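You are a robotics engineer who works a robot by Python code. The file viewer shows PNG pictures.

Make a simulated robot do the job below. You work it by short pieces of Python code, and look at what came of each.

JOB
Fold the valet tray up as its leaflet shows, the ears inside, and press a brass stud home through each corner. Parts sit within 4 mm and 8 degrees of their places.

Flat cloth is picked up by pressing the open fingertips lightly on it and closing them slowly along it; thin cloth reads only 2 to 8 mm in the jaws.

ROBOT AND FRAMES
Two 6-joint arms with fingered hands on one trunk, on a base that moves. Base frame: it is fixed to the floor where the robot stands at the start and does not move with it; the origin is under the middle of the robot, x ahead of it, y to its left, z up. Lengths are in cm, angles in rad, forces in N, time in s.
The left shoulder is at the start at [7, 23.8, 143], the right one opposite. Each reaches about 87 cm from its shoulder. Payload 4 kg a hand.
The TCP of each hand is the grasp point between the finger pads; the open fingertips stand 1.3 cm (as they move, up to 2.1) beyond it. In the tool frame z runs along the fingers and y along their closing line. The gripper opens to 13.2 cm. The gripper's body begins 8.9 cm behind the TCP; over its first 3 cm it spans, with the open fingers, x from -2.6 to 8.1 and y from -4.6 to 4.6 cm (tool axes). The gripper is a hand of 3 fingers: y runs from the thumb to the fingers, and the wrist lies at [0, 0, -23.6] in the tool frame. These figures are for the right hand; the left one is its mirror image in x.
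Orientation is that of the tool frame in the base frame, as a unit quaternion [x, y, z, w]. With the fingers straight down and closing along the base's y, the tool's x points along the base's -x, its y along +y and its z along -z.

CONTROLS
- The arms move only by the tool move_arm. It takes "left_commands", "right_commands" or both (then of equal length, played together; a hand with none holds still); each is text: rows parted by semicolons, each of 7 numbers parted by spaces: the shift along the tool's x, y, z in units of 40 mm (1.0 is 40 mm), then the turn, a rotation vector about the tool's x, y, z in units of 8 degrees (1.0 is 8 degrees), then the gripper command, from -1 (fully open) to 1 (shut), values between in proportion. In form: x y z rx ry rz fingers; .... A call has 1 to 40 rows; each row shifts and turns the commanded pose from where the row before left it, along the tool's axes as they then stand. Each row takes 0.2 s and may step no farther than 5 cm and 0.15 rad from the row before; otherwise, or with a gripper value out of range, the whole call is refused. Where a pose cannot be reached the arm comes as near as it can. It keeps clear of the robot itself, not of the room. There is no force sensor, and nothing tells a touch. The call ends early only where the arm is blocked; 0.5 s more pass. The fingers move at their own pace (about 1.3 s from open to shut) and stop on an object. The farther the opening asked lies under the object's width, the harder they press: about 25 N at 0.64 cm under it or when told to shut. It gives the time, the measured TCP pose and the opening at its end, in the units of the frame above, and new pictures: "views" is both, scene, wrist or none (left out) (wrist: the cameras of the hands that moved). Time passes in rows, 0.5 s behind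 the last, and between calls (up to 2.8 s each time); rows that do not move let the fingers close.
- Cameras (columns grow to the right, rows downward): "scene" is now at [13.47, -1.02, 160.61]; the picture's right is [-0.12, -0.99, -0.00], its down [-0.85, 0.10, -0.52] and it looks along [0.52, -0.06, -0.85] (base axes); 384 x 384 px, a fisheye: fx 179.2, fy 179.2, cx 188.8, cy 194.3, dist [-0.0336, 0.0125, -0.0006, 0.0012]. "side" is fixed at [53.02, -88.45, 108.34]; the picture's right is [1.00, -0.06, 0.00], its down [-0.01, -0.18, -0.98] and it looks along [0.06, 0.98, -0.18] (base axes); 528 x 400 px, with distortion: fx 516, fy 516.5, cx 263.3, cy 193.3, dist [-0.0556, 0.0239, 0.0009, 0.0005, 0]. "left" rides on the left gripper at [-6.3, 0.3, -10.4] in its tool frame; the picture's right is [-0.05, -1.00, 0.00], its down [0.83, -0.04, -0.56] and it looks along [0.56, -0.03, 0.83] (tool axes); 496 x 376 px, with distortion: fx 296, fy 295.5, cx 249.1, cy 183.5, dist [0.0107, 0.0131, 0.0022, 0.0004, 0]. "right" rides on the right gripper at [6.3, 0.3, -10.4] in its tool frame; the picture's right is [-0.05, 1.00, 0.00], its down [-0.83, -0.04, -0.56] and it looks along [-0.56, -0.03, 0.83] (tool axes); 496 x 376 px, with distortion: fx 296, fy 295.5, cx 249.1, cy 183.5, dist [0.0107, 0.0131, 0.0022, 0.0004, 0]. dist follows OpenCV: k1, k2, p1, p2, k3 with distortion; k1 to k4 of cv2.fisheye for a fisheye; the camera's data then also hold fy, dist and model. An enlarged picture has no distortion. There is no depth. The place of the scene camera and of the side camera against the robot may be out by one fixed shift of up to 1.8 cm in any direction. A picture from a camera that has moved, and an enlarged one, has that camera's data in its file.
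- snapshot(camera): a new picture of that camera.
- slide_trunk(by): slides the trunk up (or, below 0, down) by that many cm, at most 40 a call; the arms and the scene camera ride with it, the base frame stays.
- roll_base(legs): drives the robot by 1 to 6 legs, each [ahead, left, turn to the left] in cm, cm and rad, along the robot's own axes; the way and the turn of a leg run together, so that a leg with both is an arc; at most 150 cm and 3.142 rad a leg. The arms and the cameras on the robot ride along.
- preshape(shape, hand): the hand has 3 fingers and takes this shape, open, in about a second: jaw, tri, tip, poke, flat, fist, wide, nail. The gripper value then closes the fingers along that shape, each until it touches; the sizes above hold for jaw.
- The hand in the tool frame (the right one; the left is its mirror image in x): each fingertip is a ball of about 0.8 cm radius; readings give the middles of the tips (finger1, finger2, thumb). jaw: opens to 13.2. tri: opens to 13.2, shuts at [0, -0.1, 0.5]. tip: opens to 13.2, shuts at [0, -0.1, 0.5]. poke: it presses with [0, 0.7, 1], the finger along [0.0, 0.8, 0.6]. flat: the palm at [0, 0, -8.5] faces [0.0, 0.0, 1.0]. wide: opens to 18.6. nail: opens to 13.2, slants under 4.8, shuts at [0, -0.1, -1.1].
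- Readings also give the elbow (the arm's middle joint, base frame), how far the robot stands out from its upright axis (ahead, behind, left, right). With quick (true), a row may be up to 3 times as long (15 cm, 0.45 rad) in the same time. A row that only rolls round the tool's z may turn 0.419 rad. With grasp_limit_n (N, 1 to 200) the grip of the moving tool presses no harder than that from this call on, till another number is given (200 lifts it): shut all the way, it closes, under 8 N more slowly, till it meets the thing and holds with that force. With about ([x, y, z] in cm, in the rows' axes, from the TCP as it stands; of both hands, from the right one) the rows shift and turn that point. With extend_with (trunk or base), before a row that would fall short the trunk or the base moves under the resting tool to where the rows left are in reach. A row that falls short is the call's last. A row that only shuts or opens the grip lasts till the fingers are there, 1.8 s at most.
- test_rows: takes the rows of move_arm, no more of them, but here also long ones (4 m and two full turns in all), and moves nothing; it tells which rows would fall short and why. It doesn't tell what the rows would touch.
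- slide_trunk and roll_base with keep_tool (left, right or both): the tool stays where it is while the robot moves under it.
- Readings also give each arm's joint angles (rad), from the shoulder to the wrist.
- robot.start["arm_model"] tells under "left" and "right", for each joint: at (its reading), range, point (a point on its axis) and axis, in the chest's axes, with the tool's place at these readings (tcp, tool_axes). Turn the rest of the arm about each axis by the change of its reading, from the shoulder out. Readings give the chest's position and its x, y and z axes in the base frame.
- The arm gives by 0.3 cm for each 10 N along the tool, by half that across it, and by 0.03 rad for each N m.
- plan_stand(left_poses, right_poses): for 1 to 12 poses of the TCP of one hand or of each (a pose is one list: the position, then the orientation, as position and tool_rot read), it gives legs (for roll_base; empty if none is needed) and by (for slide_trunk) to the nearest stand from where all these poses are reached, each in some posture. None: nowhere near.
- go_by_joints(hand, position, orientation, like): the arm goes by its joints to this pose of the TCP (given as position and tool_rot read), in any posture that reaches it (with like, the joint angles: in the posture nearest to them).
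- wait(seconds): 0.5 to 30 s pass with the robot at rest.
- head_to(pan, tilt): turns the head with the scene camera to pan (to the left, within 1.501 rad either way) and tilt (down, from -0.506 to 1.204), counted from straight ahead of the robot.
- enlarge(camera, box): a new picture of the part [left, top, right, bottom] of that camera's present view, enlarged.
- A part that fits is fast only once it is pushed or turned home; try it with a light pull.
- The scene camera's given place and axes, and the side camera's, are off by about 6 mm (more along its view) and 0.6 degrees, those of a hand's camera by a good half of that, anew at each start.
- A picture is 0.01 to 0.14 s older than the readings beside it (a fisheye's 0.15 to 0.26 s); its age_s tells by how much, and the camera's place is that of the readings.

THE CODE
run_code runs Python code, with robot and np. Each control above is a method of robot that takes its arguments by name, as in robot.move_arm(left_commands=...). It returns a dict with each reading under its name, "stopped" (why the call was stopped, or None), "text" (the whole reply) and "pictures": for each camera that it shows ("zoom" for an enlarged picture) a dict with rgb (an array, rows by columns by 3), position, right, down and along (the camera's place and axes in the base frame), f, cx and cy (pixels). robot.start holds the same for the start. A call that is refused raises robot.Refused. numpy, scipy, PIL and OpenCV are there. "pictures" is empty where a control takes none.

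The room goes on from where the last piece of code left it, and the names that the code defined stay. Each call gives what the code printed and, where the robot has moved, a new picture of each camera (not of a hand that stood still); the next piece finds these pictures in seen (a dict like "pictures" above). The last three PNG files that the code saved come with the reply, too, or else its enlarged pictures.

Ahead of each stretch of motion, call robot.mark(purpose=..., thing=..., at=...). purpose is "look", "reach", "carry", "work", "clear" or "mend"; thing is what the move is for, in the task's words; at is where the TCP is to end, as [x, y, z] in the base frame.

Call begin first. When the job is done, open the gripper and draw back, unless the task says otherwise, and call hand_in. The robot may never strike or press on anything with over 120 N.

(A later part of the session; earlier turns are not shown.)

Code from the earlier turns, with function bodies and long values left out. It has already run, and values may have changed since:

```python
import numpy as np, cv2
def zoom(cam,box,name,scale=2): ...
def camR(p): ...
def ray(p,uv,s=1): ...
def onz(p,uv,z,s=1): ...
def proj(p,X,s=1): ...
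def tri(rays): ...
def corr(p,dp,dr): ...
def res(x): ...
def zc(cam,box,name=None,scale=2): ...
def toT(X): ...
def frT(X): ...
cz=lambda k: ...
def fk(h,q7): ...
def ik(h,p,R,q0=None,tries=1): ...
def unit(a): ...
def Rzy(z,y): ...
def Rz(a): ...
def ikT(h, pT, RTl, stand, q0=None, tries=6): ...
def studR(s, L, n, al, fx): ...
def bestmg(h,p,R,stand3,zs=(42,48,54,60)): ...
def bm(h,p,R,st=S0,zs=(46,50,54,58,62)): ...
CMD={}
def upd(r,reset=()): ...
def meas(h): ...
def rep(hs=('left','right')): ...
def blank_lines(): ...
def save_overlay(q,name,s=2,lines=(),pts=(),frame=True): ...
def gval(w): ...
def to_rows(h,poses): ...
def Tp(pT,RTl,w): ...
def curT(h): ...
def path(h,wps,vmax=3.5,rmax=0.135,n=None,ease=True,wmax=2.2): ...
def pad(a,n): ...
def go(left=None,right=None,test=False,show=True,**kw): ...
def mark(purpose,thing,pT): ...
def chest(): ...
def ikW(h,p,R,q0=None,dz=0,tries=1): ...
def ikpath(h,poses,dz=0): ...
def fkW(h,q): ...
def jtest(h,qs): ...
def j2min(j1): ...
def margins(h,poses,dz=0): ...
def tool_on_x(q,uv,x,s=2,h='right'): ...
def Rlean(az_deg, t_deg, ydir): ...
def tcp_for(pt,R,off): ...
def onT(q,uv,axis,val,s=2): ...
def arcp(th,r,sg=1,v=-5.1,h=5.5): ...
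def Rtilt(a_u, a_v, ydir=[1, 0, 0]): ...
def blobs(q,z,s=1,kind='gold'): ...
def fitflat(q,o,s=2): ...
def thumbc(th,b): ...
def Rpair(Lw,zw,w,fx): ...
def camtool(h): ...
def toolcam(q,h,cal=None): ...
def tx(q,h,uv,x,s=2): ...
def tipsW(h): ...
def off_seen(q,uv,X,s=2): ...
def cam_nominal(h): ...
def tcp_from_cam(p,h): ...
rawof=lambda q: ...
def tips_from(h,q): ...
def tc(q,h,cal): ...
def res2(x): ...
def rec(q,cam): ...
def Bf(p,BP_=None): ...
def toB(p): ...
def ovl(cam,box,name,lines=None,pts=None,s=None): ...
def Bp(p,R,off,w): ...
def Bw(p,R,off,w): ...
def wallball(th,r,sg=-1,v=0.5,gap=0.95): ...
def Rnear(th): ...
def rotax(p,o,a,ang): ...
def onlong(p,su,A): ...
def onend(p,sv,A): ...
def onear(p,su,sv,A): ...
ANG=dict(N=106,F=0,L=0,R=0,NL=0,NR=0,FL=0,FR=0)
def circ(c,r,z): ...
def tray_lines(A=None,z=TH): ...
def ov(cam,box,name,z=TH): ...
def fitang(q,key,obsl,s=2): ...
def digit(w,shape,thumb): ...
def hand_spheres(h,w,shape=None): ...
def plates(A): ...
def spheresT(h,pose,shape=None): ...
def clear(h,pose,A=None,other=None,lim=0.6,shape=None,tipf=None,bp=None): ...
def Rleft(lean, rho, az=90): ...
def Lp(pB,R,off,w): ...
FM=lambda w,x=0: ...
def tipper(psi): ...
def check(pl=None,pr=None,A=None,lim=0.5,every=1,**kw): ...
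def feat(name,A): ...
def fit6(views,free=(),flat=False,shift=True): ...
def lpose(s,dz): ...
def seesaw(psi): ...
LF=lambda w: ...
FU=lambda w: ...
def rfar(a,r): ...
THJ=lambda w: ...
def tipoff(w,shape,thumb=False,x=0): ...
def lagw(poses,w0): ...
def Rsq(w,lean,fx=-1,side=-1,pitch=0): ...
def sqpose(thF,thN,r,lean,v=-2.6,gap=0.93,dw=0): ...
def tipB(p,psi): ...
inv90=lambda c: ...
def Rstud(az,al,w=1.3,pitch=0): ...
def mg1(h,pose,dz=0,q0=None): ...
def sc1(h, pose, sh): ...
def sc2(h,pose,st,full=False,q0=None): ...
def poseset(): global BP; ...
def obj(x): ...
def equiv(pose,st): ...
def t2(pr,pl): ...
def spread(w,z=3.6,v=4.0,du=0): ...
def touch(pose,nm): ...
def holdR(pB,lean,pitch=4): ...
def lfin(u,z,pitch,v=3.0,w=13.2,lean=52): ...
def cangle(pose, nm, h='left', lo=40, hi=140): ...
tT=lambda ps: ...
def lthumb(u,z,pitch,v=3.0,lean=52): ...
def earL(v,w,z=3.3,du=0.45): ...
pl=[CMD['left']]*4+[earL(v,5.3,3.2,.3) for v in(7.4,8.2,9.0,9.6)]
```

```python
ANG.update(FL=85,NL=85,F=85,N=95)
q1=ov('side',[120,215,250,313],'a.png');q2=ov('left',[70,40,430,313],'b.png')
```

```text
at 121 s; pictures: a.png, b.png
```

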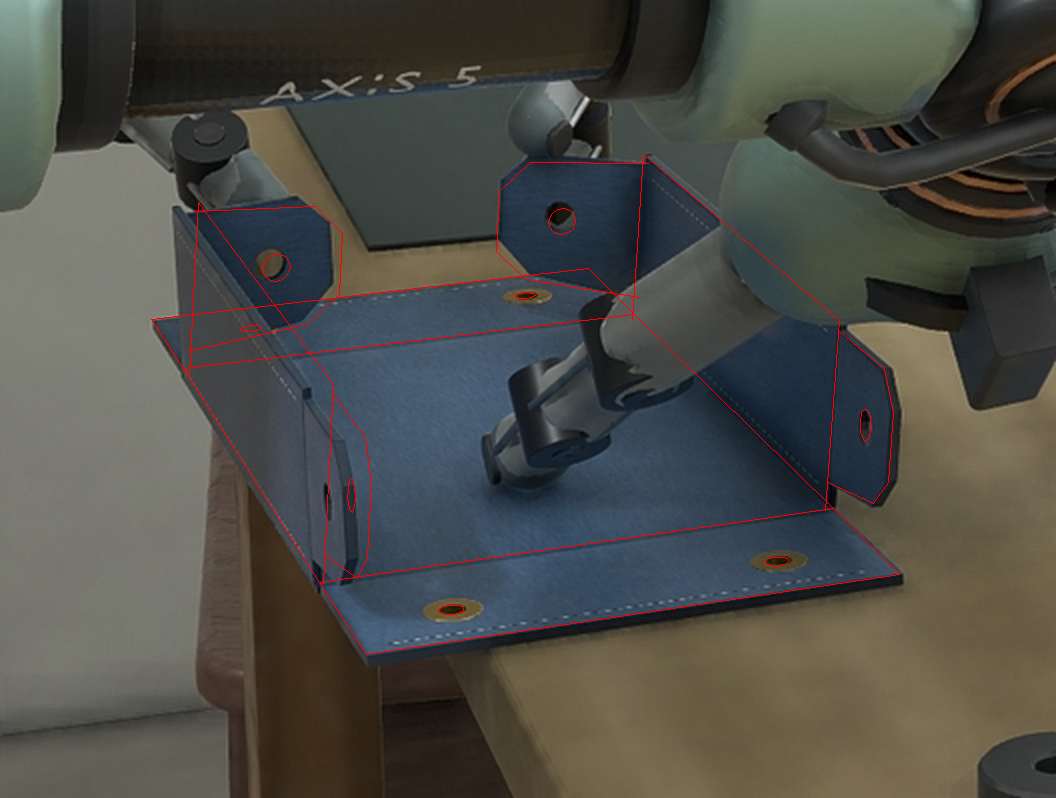

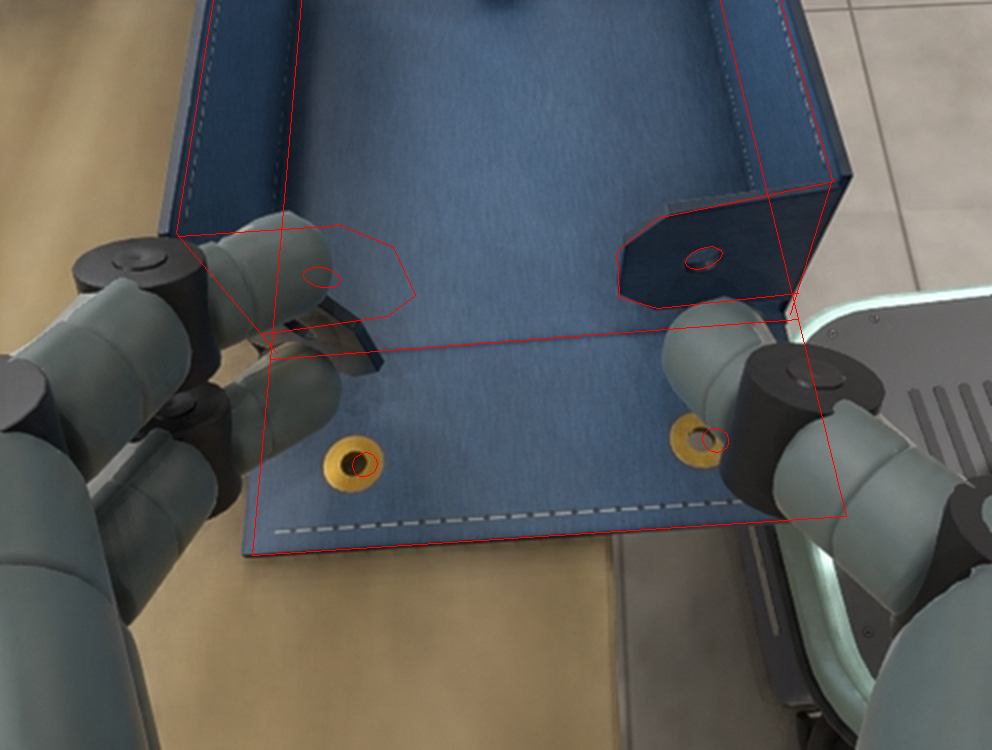

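```python
ANG.update(FL=60,NL=84,F=85,N=88)
q1=ov('side',[175,215,215,245],'a.png');q2=ov('left',[130,100,250,191],'b.png');q3=zc('scene',[120,170,200,250],'c.png',3)
print(toB(toT(tipsW('left'))))
```

```text
[[ 3.42  8.41  5.18]
 [ 3.62  9.62  3.1 ]
 [-3.29  9.53  3.29]]
at 121 s; pictures: a.png, b.png, c.png
```

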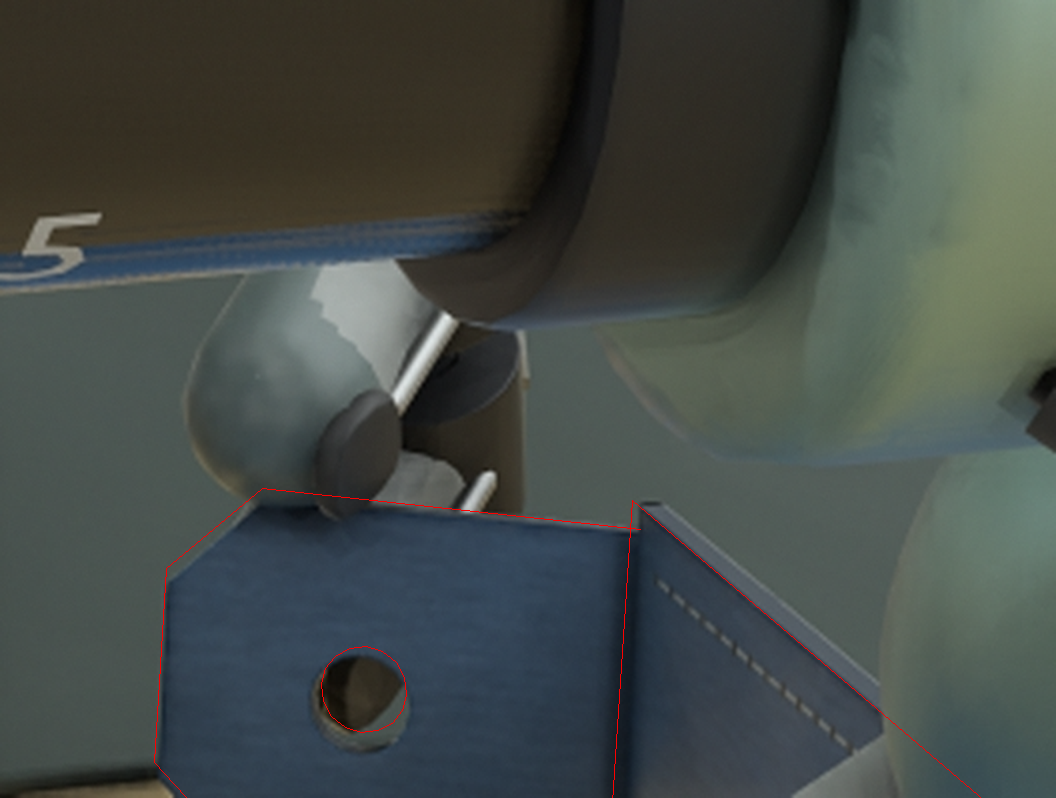

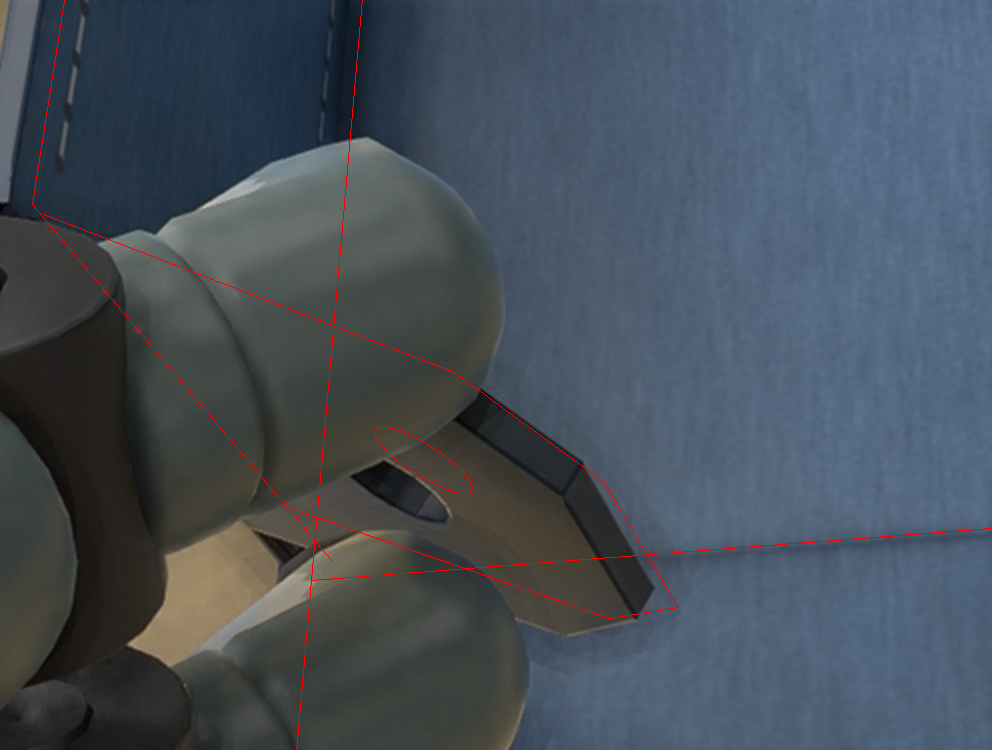

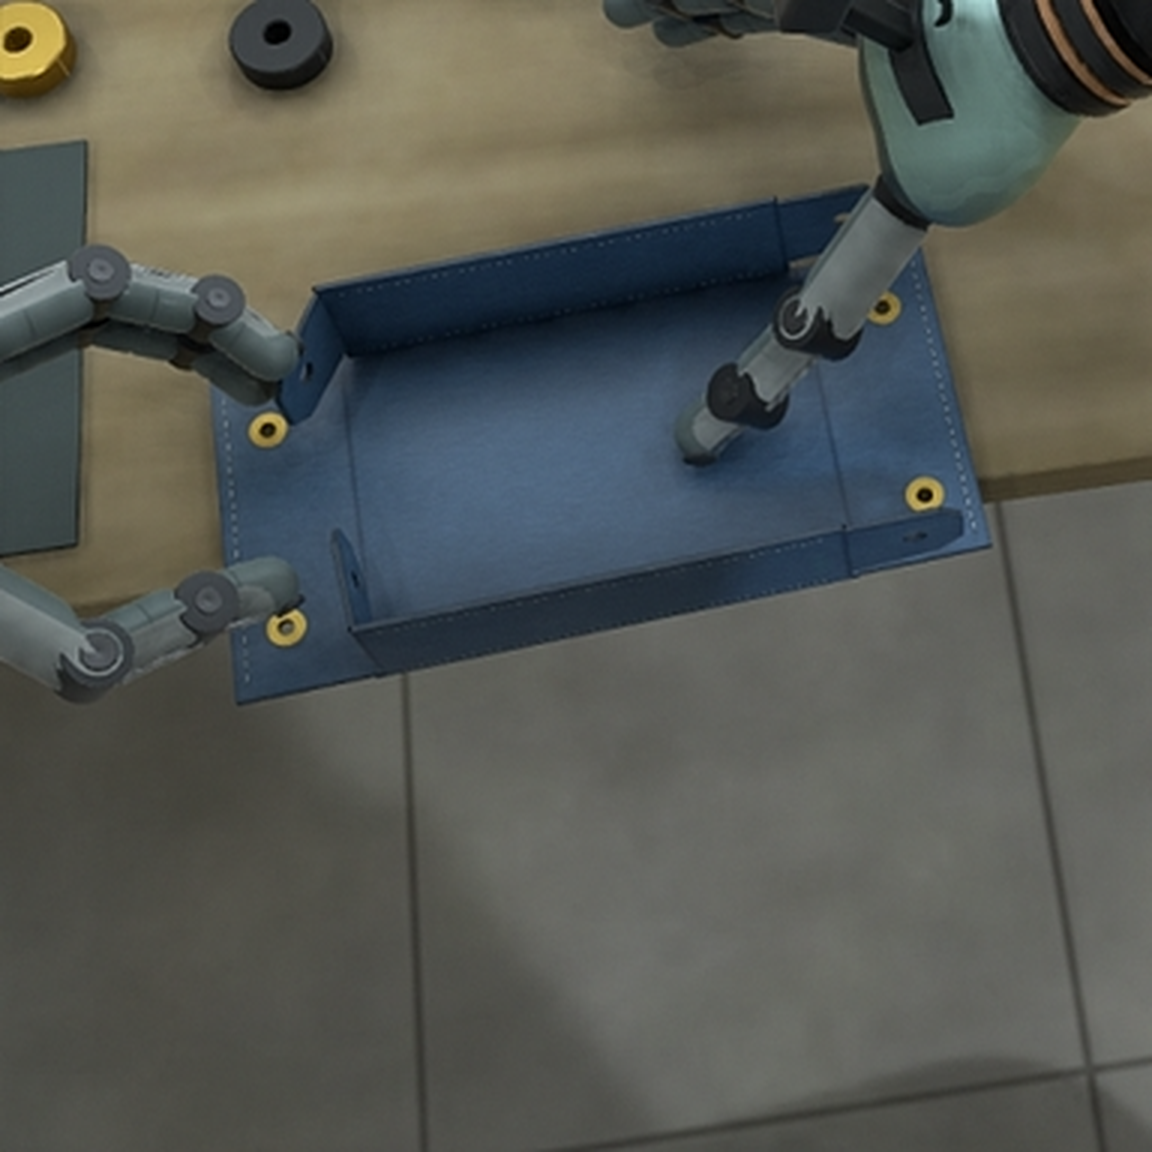

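```python
pl=[earL(9.5,5.3,z,.3) for z in(3.5,3.68)]
mark('mend','ears of the valet tray',toT(pl[-1][0]));go(left=pl,show=False)
```

```text
at 122 s; pictures: scene, left, side
```

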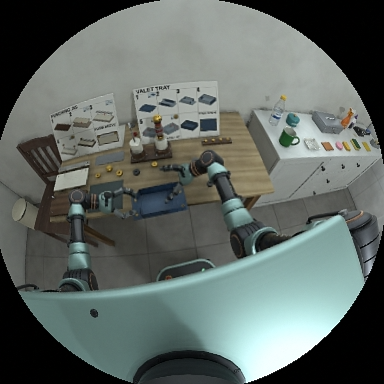

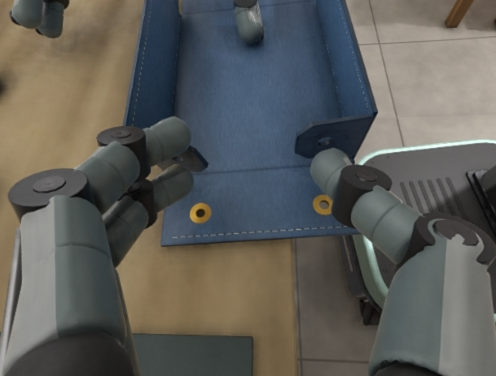

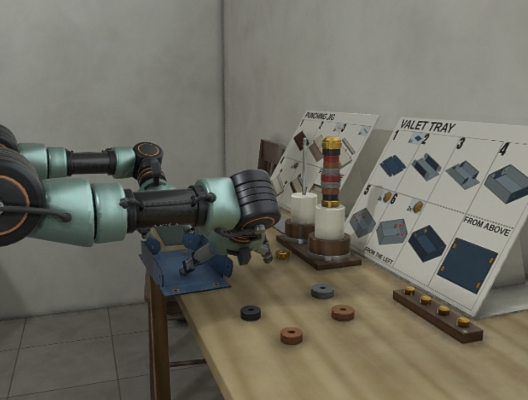

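```python
q2=ov('left',[70,40,430,313],'b.png');q3=ov('scene',[125,180,195,230],'c.png')
```

```text
at 122 s; pictures: b.png, c.png
```

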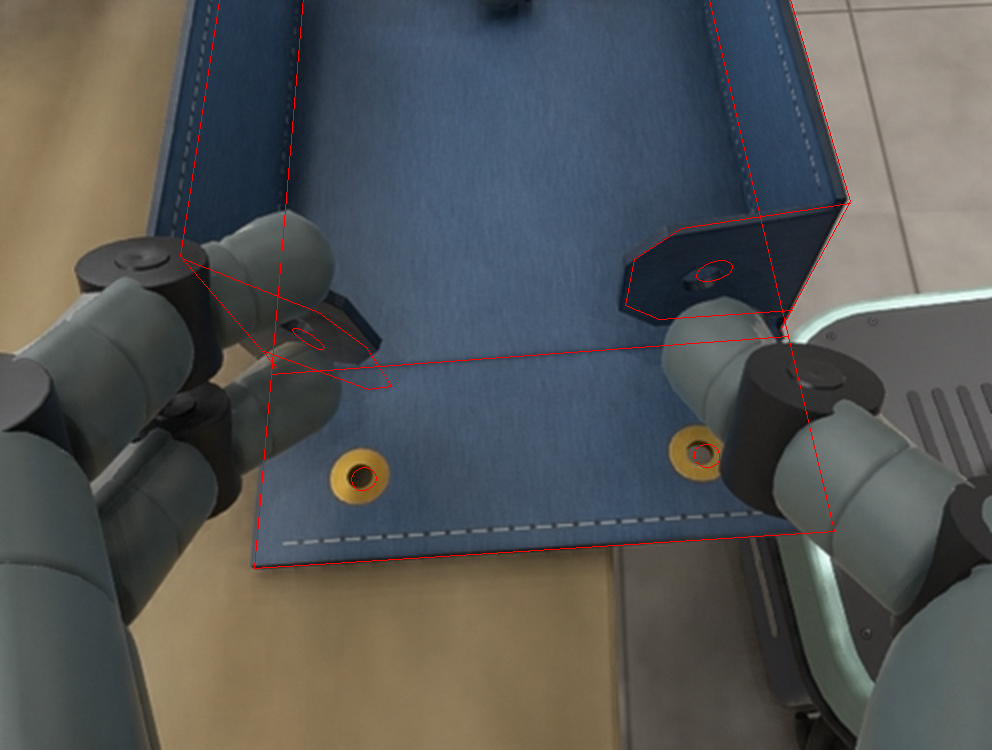

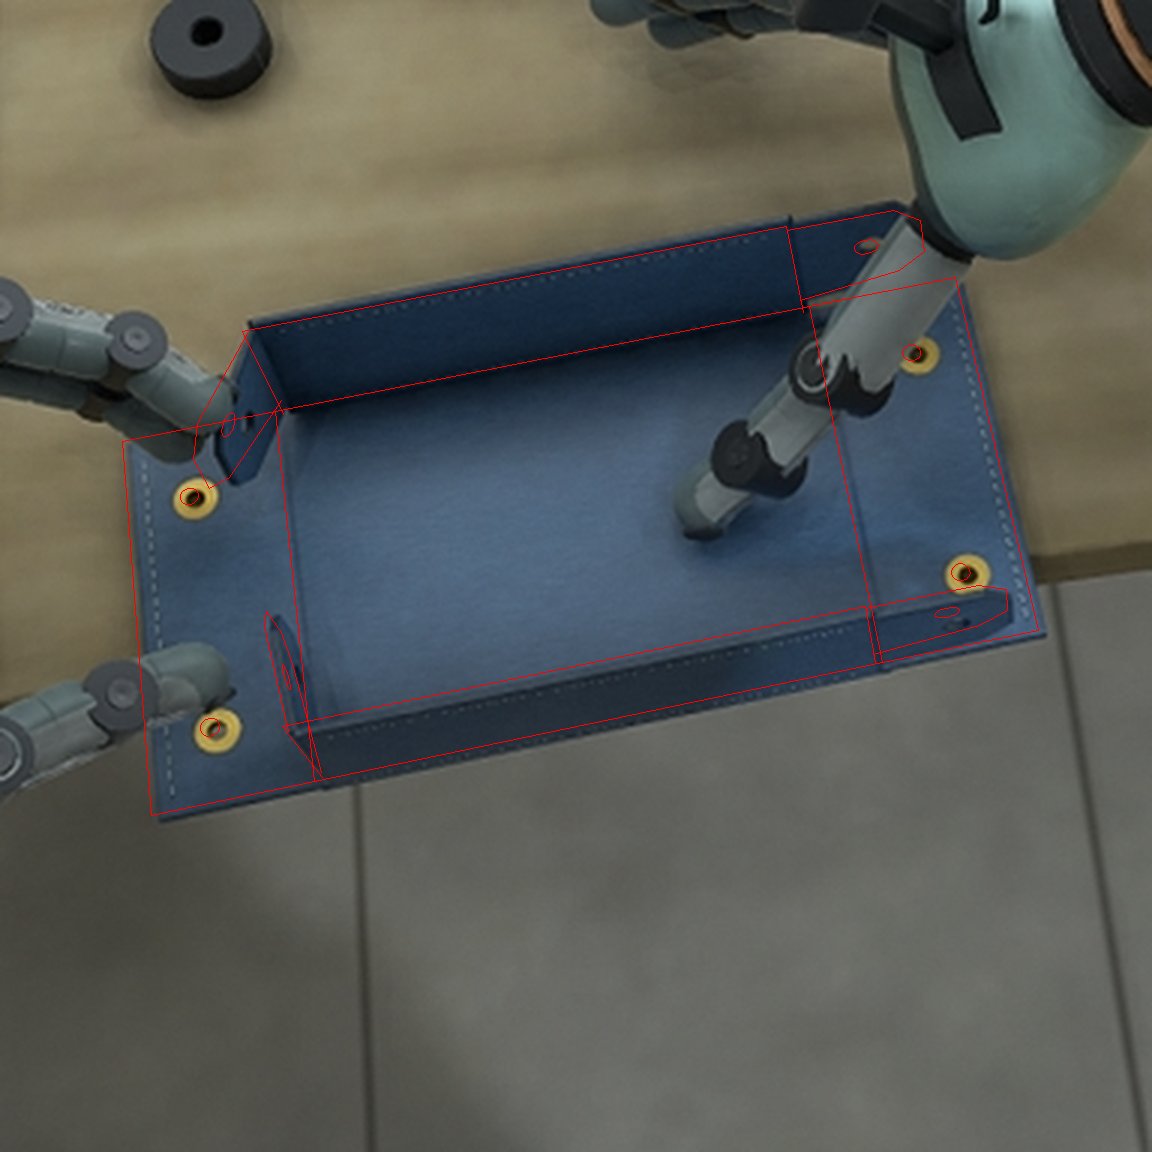

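```python
q1=zc('side',[130,225,250,316],'a.png')
fit6([(q1,2,dict(gNR=(401,570),gFR=(754,517),eFR=(888,532),eNR=(308,620),gFL=(481,231),eNL=(78,258),lNR=(277,328),hNRo=(284,451),hFR=(866,371),hFL=(592,126)),.05)],('N','F'),flat=True) if False else None
sv=dict(ANG);ANG.update(FL=0,NL=0)
fit6([(q1,2,dict(gNR=(401,570),gFR=(754,517),eFR=(888,532),eNR=(308,620),gFL=(481,231),eNL=(78,258),lNR=(277,328),hNRo=(284,451),hFR=(866,371),hFL=(592,126)),.05)],('N','F'),flat=True)
ANG.update(sv)
```

```text
t [-6.96  5.52  0.  ] yaw 2.48 tilts  {'N': 95.7, 'F': 77.9} shifts [-0. -0.  0.] max px 3.1
at 122 s; pictures: a.png
```

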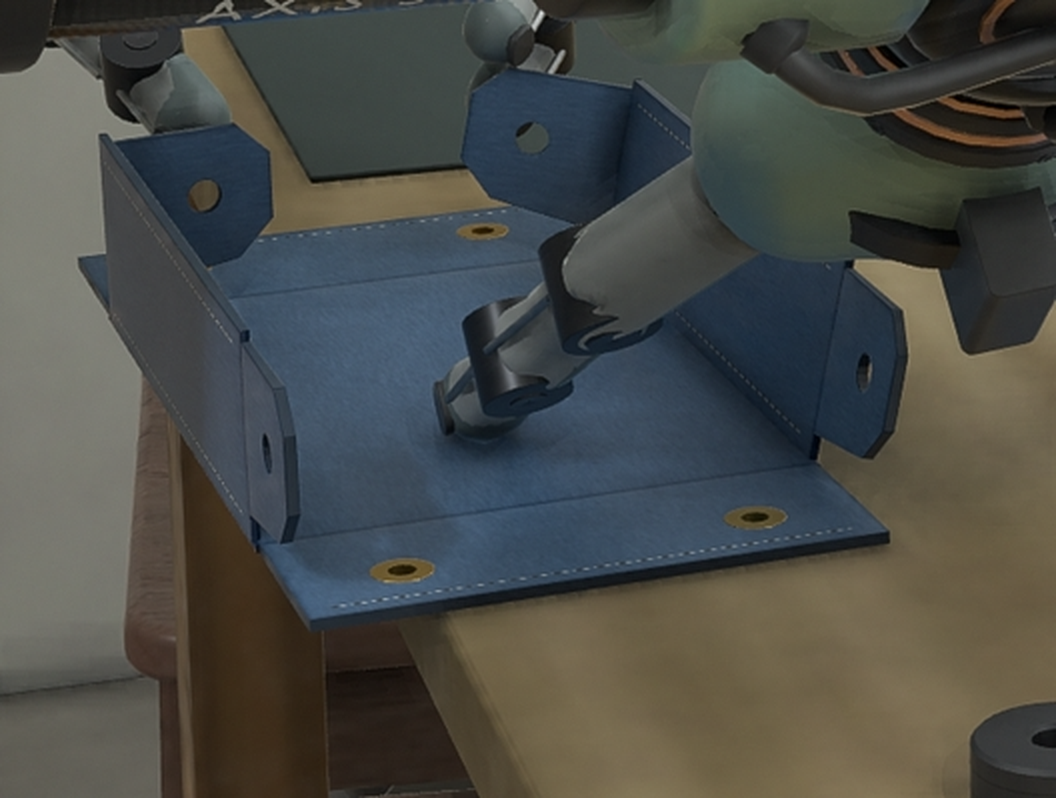

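```python
ANG.update(F=78,N=88.5,FL=70,NL=84)
Rt_,_=Rsq(5.3,57,fx=1,side=1,pitch=np.radians(3))
th=lambda u,v,z,R=None,w=5.3: Bw([u,v,z],Rt_ if R is None else R,THJ(w),w)
def eangle(pose,nm,lo,hi,st,h='left',A=None):
    for t_ in np.arange(lo,hi,st):
        c=clear(h,pose,dict(A or ANG,**{nm:t_}),None,0.0)
        if 'ear'+nm in c: return t_-st,c['ear'+nm][0][1]
arc=[(1.4,7.9,3.1),(2.2,8.0,3.1),(3.0,8.6,3.1),(3.9,9.3,3.1),(4.7,9.7,3.1)]
for p in arc: print(p,eangle(Tp(*th(*p)),'FL',-20,100,1),{k:v[0] for k,v in clear('left',Tp(*th(*p)),dict(ANG,FL=-20),CMD['right'],0.5).items()})
for u in(8.4,7.5,6,4.6,4.2,3.9):
    ps=Tp(*th(u,-0.3,3.15));c=None
    for t_ in np.arange(140,60,-0.5):
        cc=clear('left',ps,dict(ANG,F=t_,FL=15),None,0.0)
        if 'wallF' in cc or 'earFL' in cc: c=(t_+.5,cc);break
    print(u,c,{k:v[0] for k,v in clear('left',ps,None,CMD['right'],1.0).items()},margins('left',[ps])['j2'])
print(clear('right',CMD['right'],dict(ANG,F=131),None,0.6))
```

```text
(1.4, 7.9, 3.1) None {}
(2.2, 8.0, 3.1) (np.int64(65), 'th dist') {}
(3.0, 8.6, 3.1) (np.int64(46), 'th dist') {}
(3.9, 9.3, 3.1) (np.int64(27), 'th dist') {}
(4.7, 9.7, 3.1) (np.int64(10), 'th tip') {}
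8.4 (np.float64(85.0), {'wallF': [(-0.0, 'th pip')]}) {'hand': (0.99, 'f- nail')} 0.195
7.5 (np.float64(97.5), {'wallF': [(-0.01, 'th pip')]}) {'hand': (0.92, 'f- nail')} 0.186
6 (np.float64(111.0), {'wallF': [(-0.01, 'th mid')]}) {} 0.169
4.6 (np.float64(129.5), {'wallF': [(-0.01, 'th nail')]}) {} 0.152
4.2 (np.float64(135.0), {'wallF': [(-0.02, 'th nail')]}) {} 0.147
3.9 (np.float64(138.5), {'wallF': [(-0.02, 'th nail')]}) {} 0.144
{'table': [(-0.5, 'th nail'), (-0.5, 'th tip'), (-0.15, 'th dist')], 'base': [(-0.71, 'th tip'), (-0.36, 'th dist'), (-0.11, 'th nail')]}
at 122 s; pictures: none, as the robot has not moved
```

```python
Rw_,_=Rsq(5.3,52,fx=1,side=1,pitch=np.radians(-7))
wp=[th(0.6,9.2,3.4)]+[th(*p) for p in arc]
pl=path('left',wp,vmax=1.3)+[Tp(*wp[-1])]
n1=len(pl);sv=CMD['left'];CMD['left']=list(pl[-1])
pl2=path('left',[th(4.3,9.3,5.7),th(7.9,2.0,6.0,Rw_),th(8.0,0.6,3.3,Rw_)],vmax=2.4)
pl2+=[Tp(*th(u,0.6,z,Rw_)) for u,z in[(7.3,3.3),(6.4,3.35),(5.5,3.35),(4.8,3.25),(4.35,3.15)]]
CMD['left']=sv
check(pl2[1:-5],None,dict(ANG,FL=15),lim=0.3)
for ps in pl2[-5:]:
    for t_ in np.arange(140,60,-0.5):
        cc=clear('left',ps,dict(ANG,F=t_,FL=15),None,0.0)
        if 'wallF' in cc or 'earFL' in cc: print(t_+.5,cc,clear('left',ps,None,CMD['right'],.8));break
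pR,RR,wR=curT('right');pr=[Tp(pR+[0,0,-0.3*s],RR,wR) for s in(.5,1)]
r=go(left=pl+pl2,right=pr,test=True)
if 'fall short' not in r['text']:
    mark('mend','far left ear of the valet tray',toT(pl[-1][0]));go(left=pl,right=pr,show=False)
    qe=zc('left',[70,40,430,313],'b.png')
ANG.update(FL=15);q1=ov('side',[130,225,250,316],'a.png')
```

```text
6 left {'wallF': (0.28, 'th mid')}
L {'err': np.float64(0.0), 'j2': np.float64(0.21), 'lim': [1.57, 0.37, 0.63, 1.73, 0.37, 2.71], 'step': np.float64(0.11), 'qend': [0.68, -0.04, 0.67, 0.88, -1.52, -0.26]}
83.0 {'wallF': [(-0.03, 'th dip'), (-0.01, 'th mid')]} {}
95.5 {'wallF': [(-0.02, 'th dip')]} {}
112.5 {'wallF': [(-0.01, 'th nail')]} {}
125.0 {'wallF': [(-0.01, 'th nail')]} {}
132.5 {'wallF': [(-0.01, 'th nail')]} {}
24 rows: every row is in reach
left fingertips at the last pose, as now bent (base frame): [[53.6, 5.3, 82.1], [53.3, 6.7, 80.2], [46.7, 4.4, 81.1]]
right fingertips at the last pose, as now bent (base frame): [[58.1, 3.5, 81.0], [58.8, 2.2, 79.1], [44.2, -1.4, 78.1]]
at 124 s; pictures: scene, left, side, b.png, a.png
```

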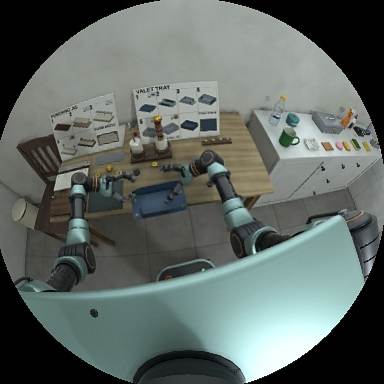

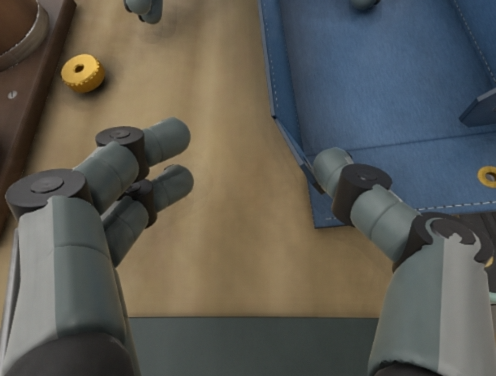

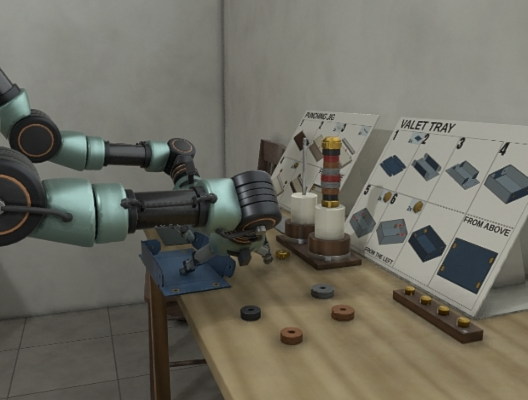

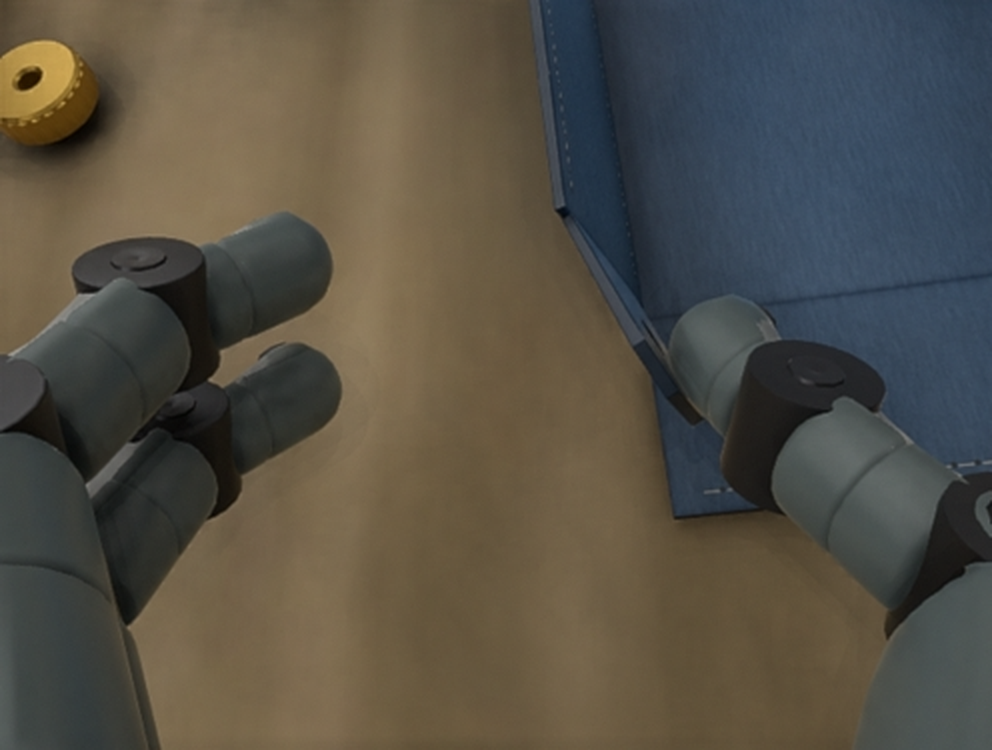

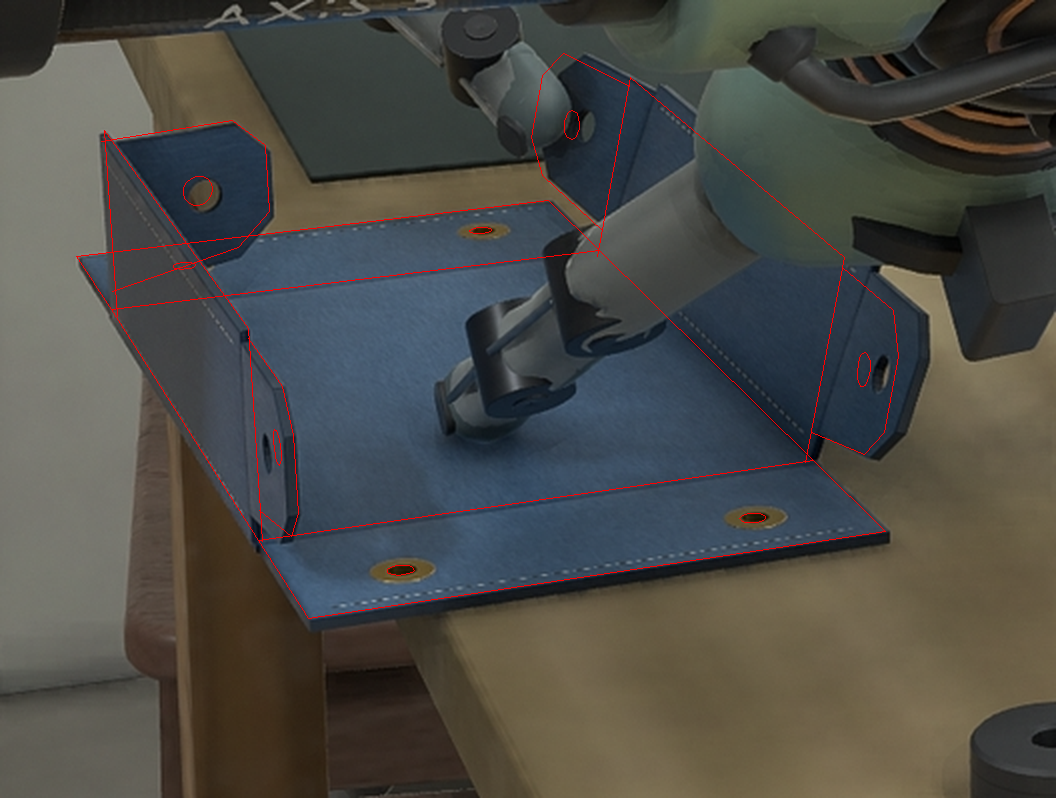

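```python
ANG.update(F=70,FL=15)
pl=[Tp(*th(5.3,9.9,3.1)),Tp(*th(5.75,10.0,3.1)),Tp(*th(5.75,10.0,3.1))]
sv=CMD['left'];CMD['left']=list(pl[-1])
pl2=path('left',[th(4.9,9.6,5.8),th(8.4,2.6,6.0,Rw_),th(8.6,1.4,3.2,Rw_)],vmax=2.4)
pl2+=[Tp(*th(u,v,z,Rw_)) for u,v,z in[(7.8,1.1,3.25),(6.7,0.8,3.35),(5.7,0.6,3.35),(4.9,0.6,3.25),(4.35,0.6,3.15)]]
CMD['left']=sv
check(pl2[1:-5],None,ANG,lim=0.3)
mark('mend','far long wall of the valet tray',toT(pl2[-1][0]));go(left=pl+pl2)
ANG.update(F=128);q1=ov('side',[130,225,250,316],'a.png')
```

```text
L {'err': np.float64(0.0), 'j2': np.float64(0.234), 'lim': [1.59, 0.38, 0.55, 1.72, 0.37, 2.7], 'step': np.float64(0.12), 'qend': [0.73, -0.02, 0.59, 0.89, -1.51, -0.29]}
left T [1.11 6.57 3.41] err [ 0.2   0.06 -0.06] rot err deg [-0.03 -0.22 -0.04] w 5.08 tips [[-1.2, 3.48, 0.58], [1.21, 3.33, 0.5], [-0.02, -3.28, 0.4]] q [0.485, -0.037, 0.0, 0.995, 0.876, -1.604, -0.164]
t 128.1 chest [2.14, -17.64, 128.85] base [2.5, -17.82, 0.388]
at 128 s; pictures: scene, left, side, a.png
```

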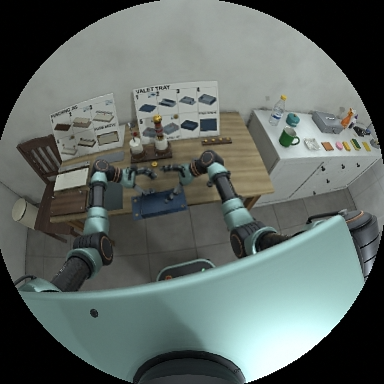

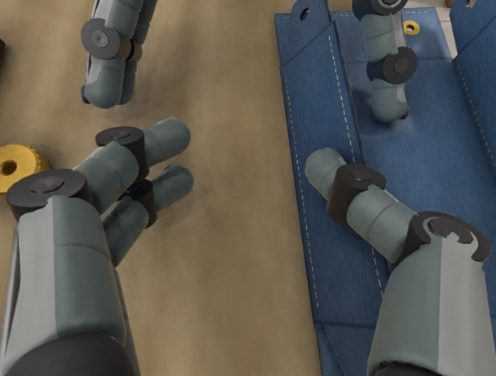

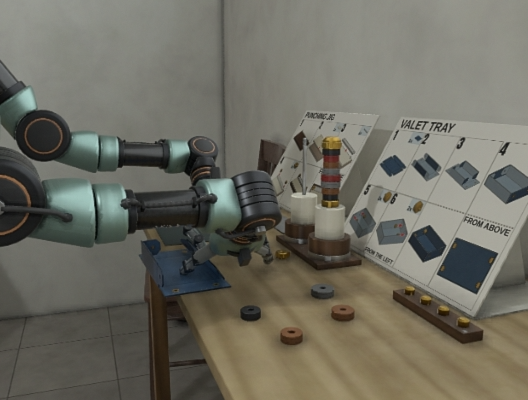

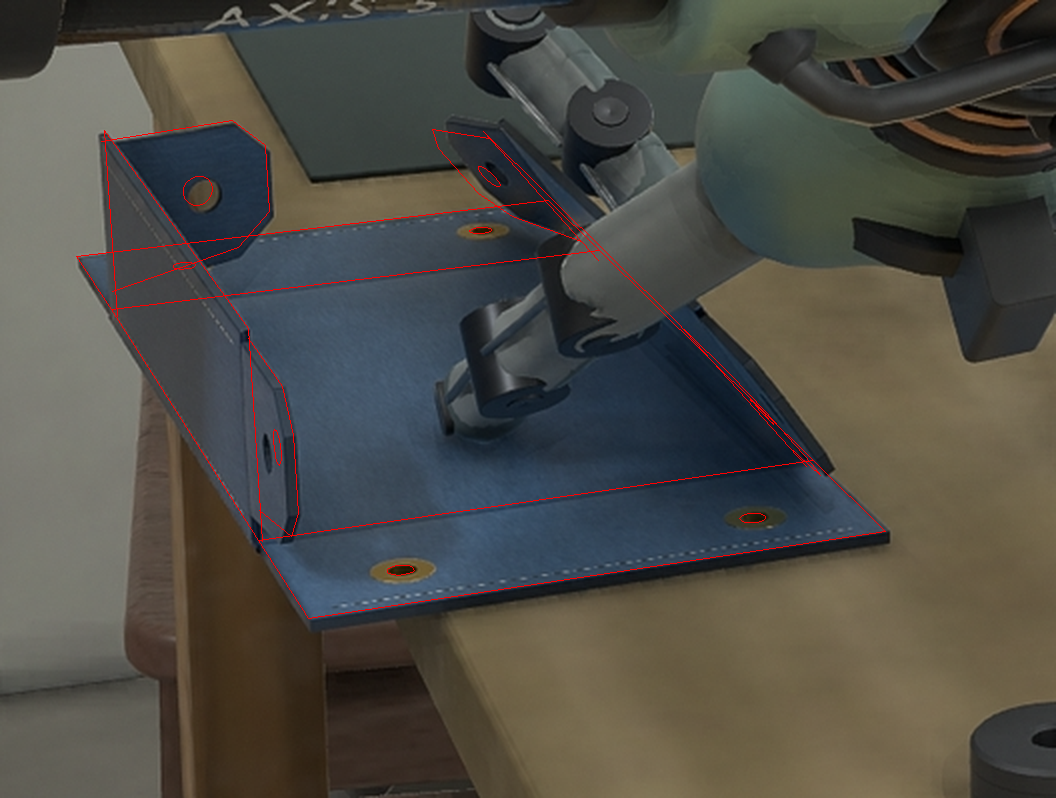

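```python
pl=[Tp(*th(u,0.6,z,Rw_)) for u,z in[(4.1,2.98),(3.85,2.78)]]
mark('mend','far long wall of the valet tray',toT(pl[-1][0]));go(left=pl)
ANG.update(F=132,FL=20);q1=ov('side',[130,225,250,316],'a.png')
```

```text
left T [0.68 6.56 3.19] err [0.28 0.06 0.09] rot err deg [-0.18 -0.19 -0.05] w 5.26 tips [[-1.2, 3.48, 0.58], [1.21, 3.33, 0.5], [-0.01, -3.37, 0.25]] q [0.471, -0.037, 0.0, 1.007, 0.878, -1.604, -0.164]
t 129.0 chest [2.15, -17.65, 128.86] base [2.5, -17.82, 0.388]
at 129 s; pictures: scene, left, side, a.png
```

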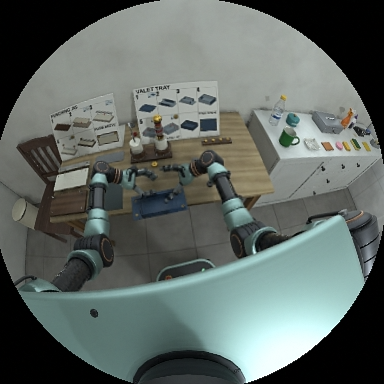

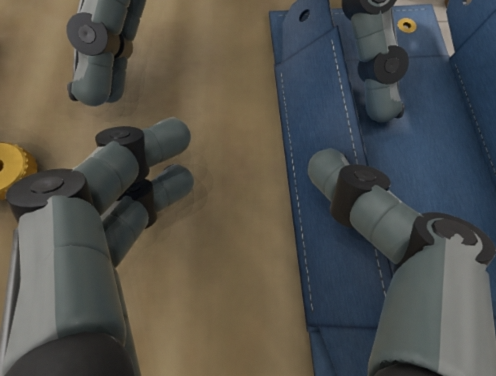

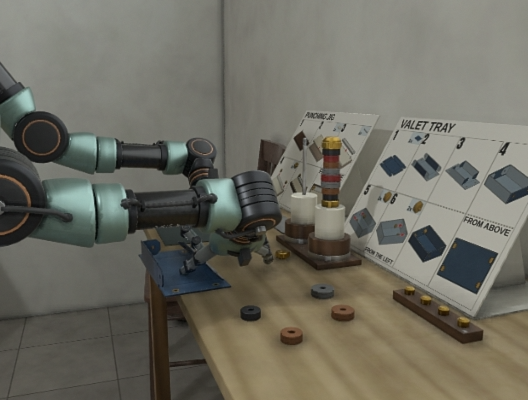

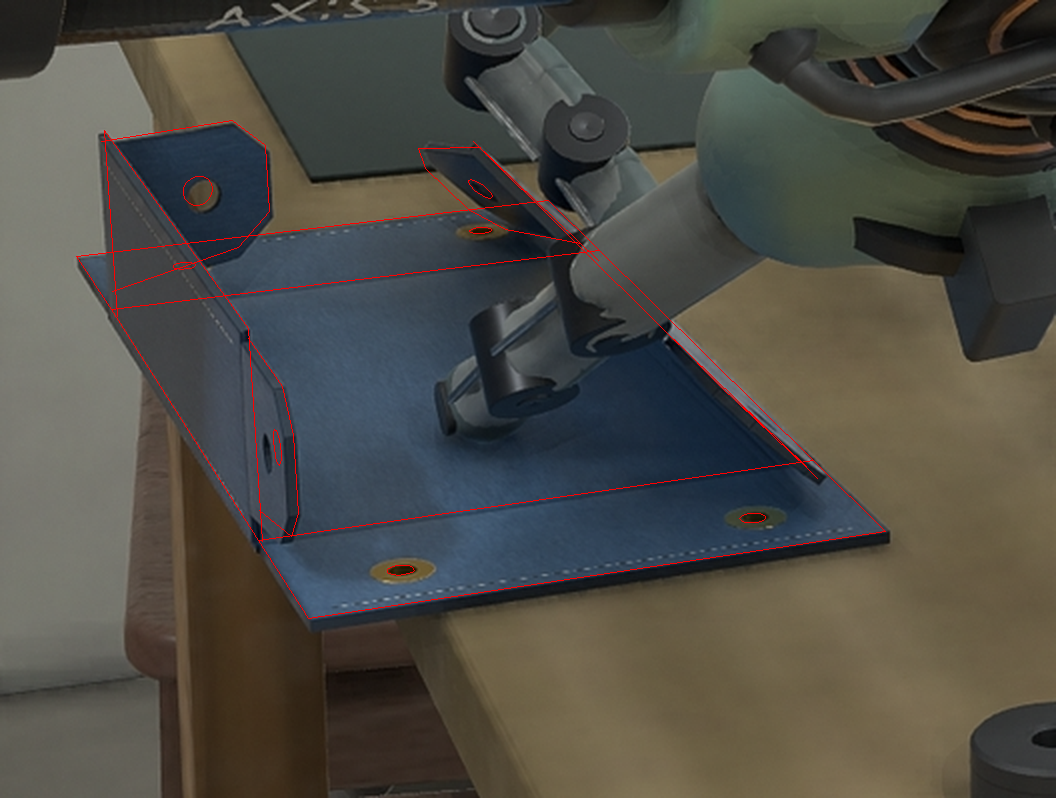

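```python
pl=[CMD['left']]*5+path('left',[th(5.6,0.8,3.5,Rw_),th(7.5,2.5,3.6,Rw_),th(7.6,7.5,3.4,Rw_),th(7.0,9.6,3.2,Rw_)],vmax=1.9)
check(pl[8:],None,dict(ANG,F=90,FL=22),lim=0.2)
mark('mend','far left ear of the valet tray',toT(pl[-1][0]));go(left=pl)
```

```text
L {'err': np.float64(0.0), 'j2': np.float64(0.251), 'lim': [1.81, 0.41, 0.62, 1.88, 0.39, 2.67], 'step': np.float64(0.03), 'qend': [0.67, 0.12, 0.67, 0.98, -1.61, -0.34]}
left T [ 3.27 15.68  3.38] err [ 0.11  0.06 -0.14] rot err deg [-0.05 -0.1  -0.01] w 5.39 tips [[-1.2, 3.48, 0.58], [1.21, 3.33, 0.5], [0.04, -3.58, 0.39]] q [0.649, 0.122, 0.0, 0.712, 0.984, -1.623, -0.323]
t 132.2 chest [2.09, -17.62, 128.85] base [2.49, -17.82, 0.388]
at 132 s; pictures: scene, left, side
```

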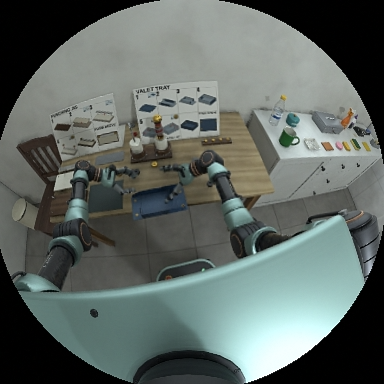

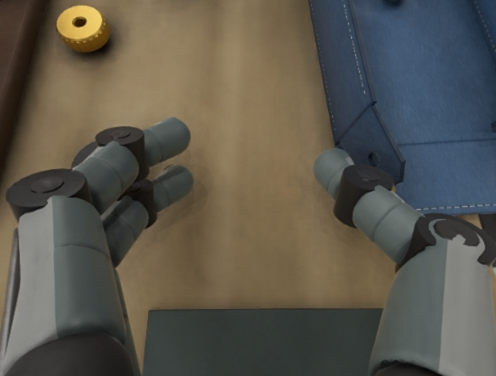

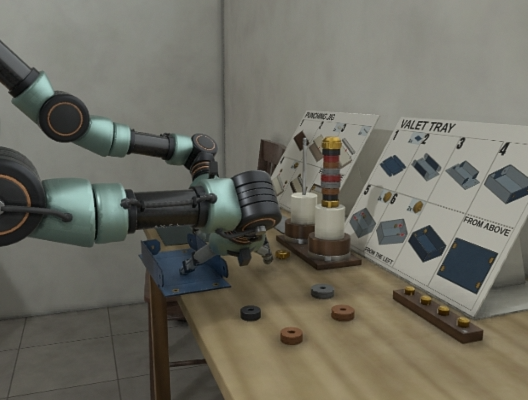

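```python
ANG.update(F=93,FL=22);q1=ov('side',[130,225,250,316],'a.png')
```

```text
at 132 s; pictures: a.png
```

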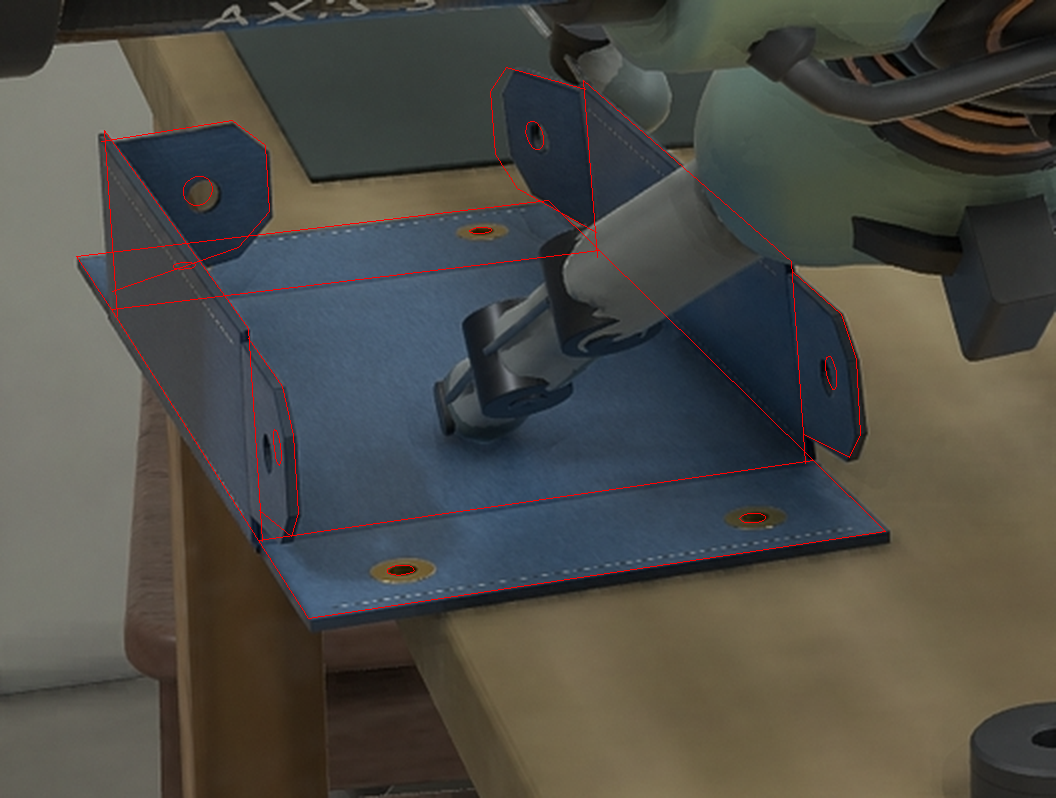

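```python
ANG.update(F=94.5,FL=18)
pl=[Tp(*th(u,v,3.1,Rw_)) for u,v in[(6.3,9.9),(5.3,10.05),(4.3,10.0),(3.4,9.7),(2.8,9.0),(2.6,8.1),(2.65,7.3),(2.75,6.85)]]
mark('work','far left ear of the valet tray',toT(pl[-1][0]));go(left=pl)
ANG.update(FL=120,F=88);q1=ov('side',[130,225,250,316],'a.png');q2=ov('left',[200,60,496,284],'b.png')
```

```text
left T [-0.96 12.75  3.35] err [-0.    0.06 -0.07] rot err deg [-0.07  0.01 -0.15] w 5.24 tips [[-1.2, 3.48, 0.58], [1.21, 3.33, 0.5], [-0.01, -3.63, 0.59]] q [0.436, 0.089, 0.0, 1.061, 0.983, -1.669, -0.187]
t 134.3 chest [2.11, -17.7, 128.73] base [2.49, -17.82, 0.388]
at 134 s; pictures: scene, left, side, a.png, b.png
```

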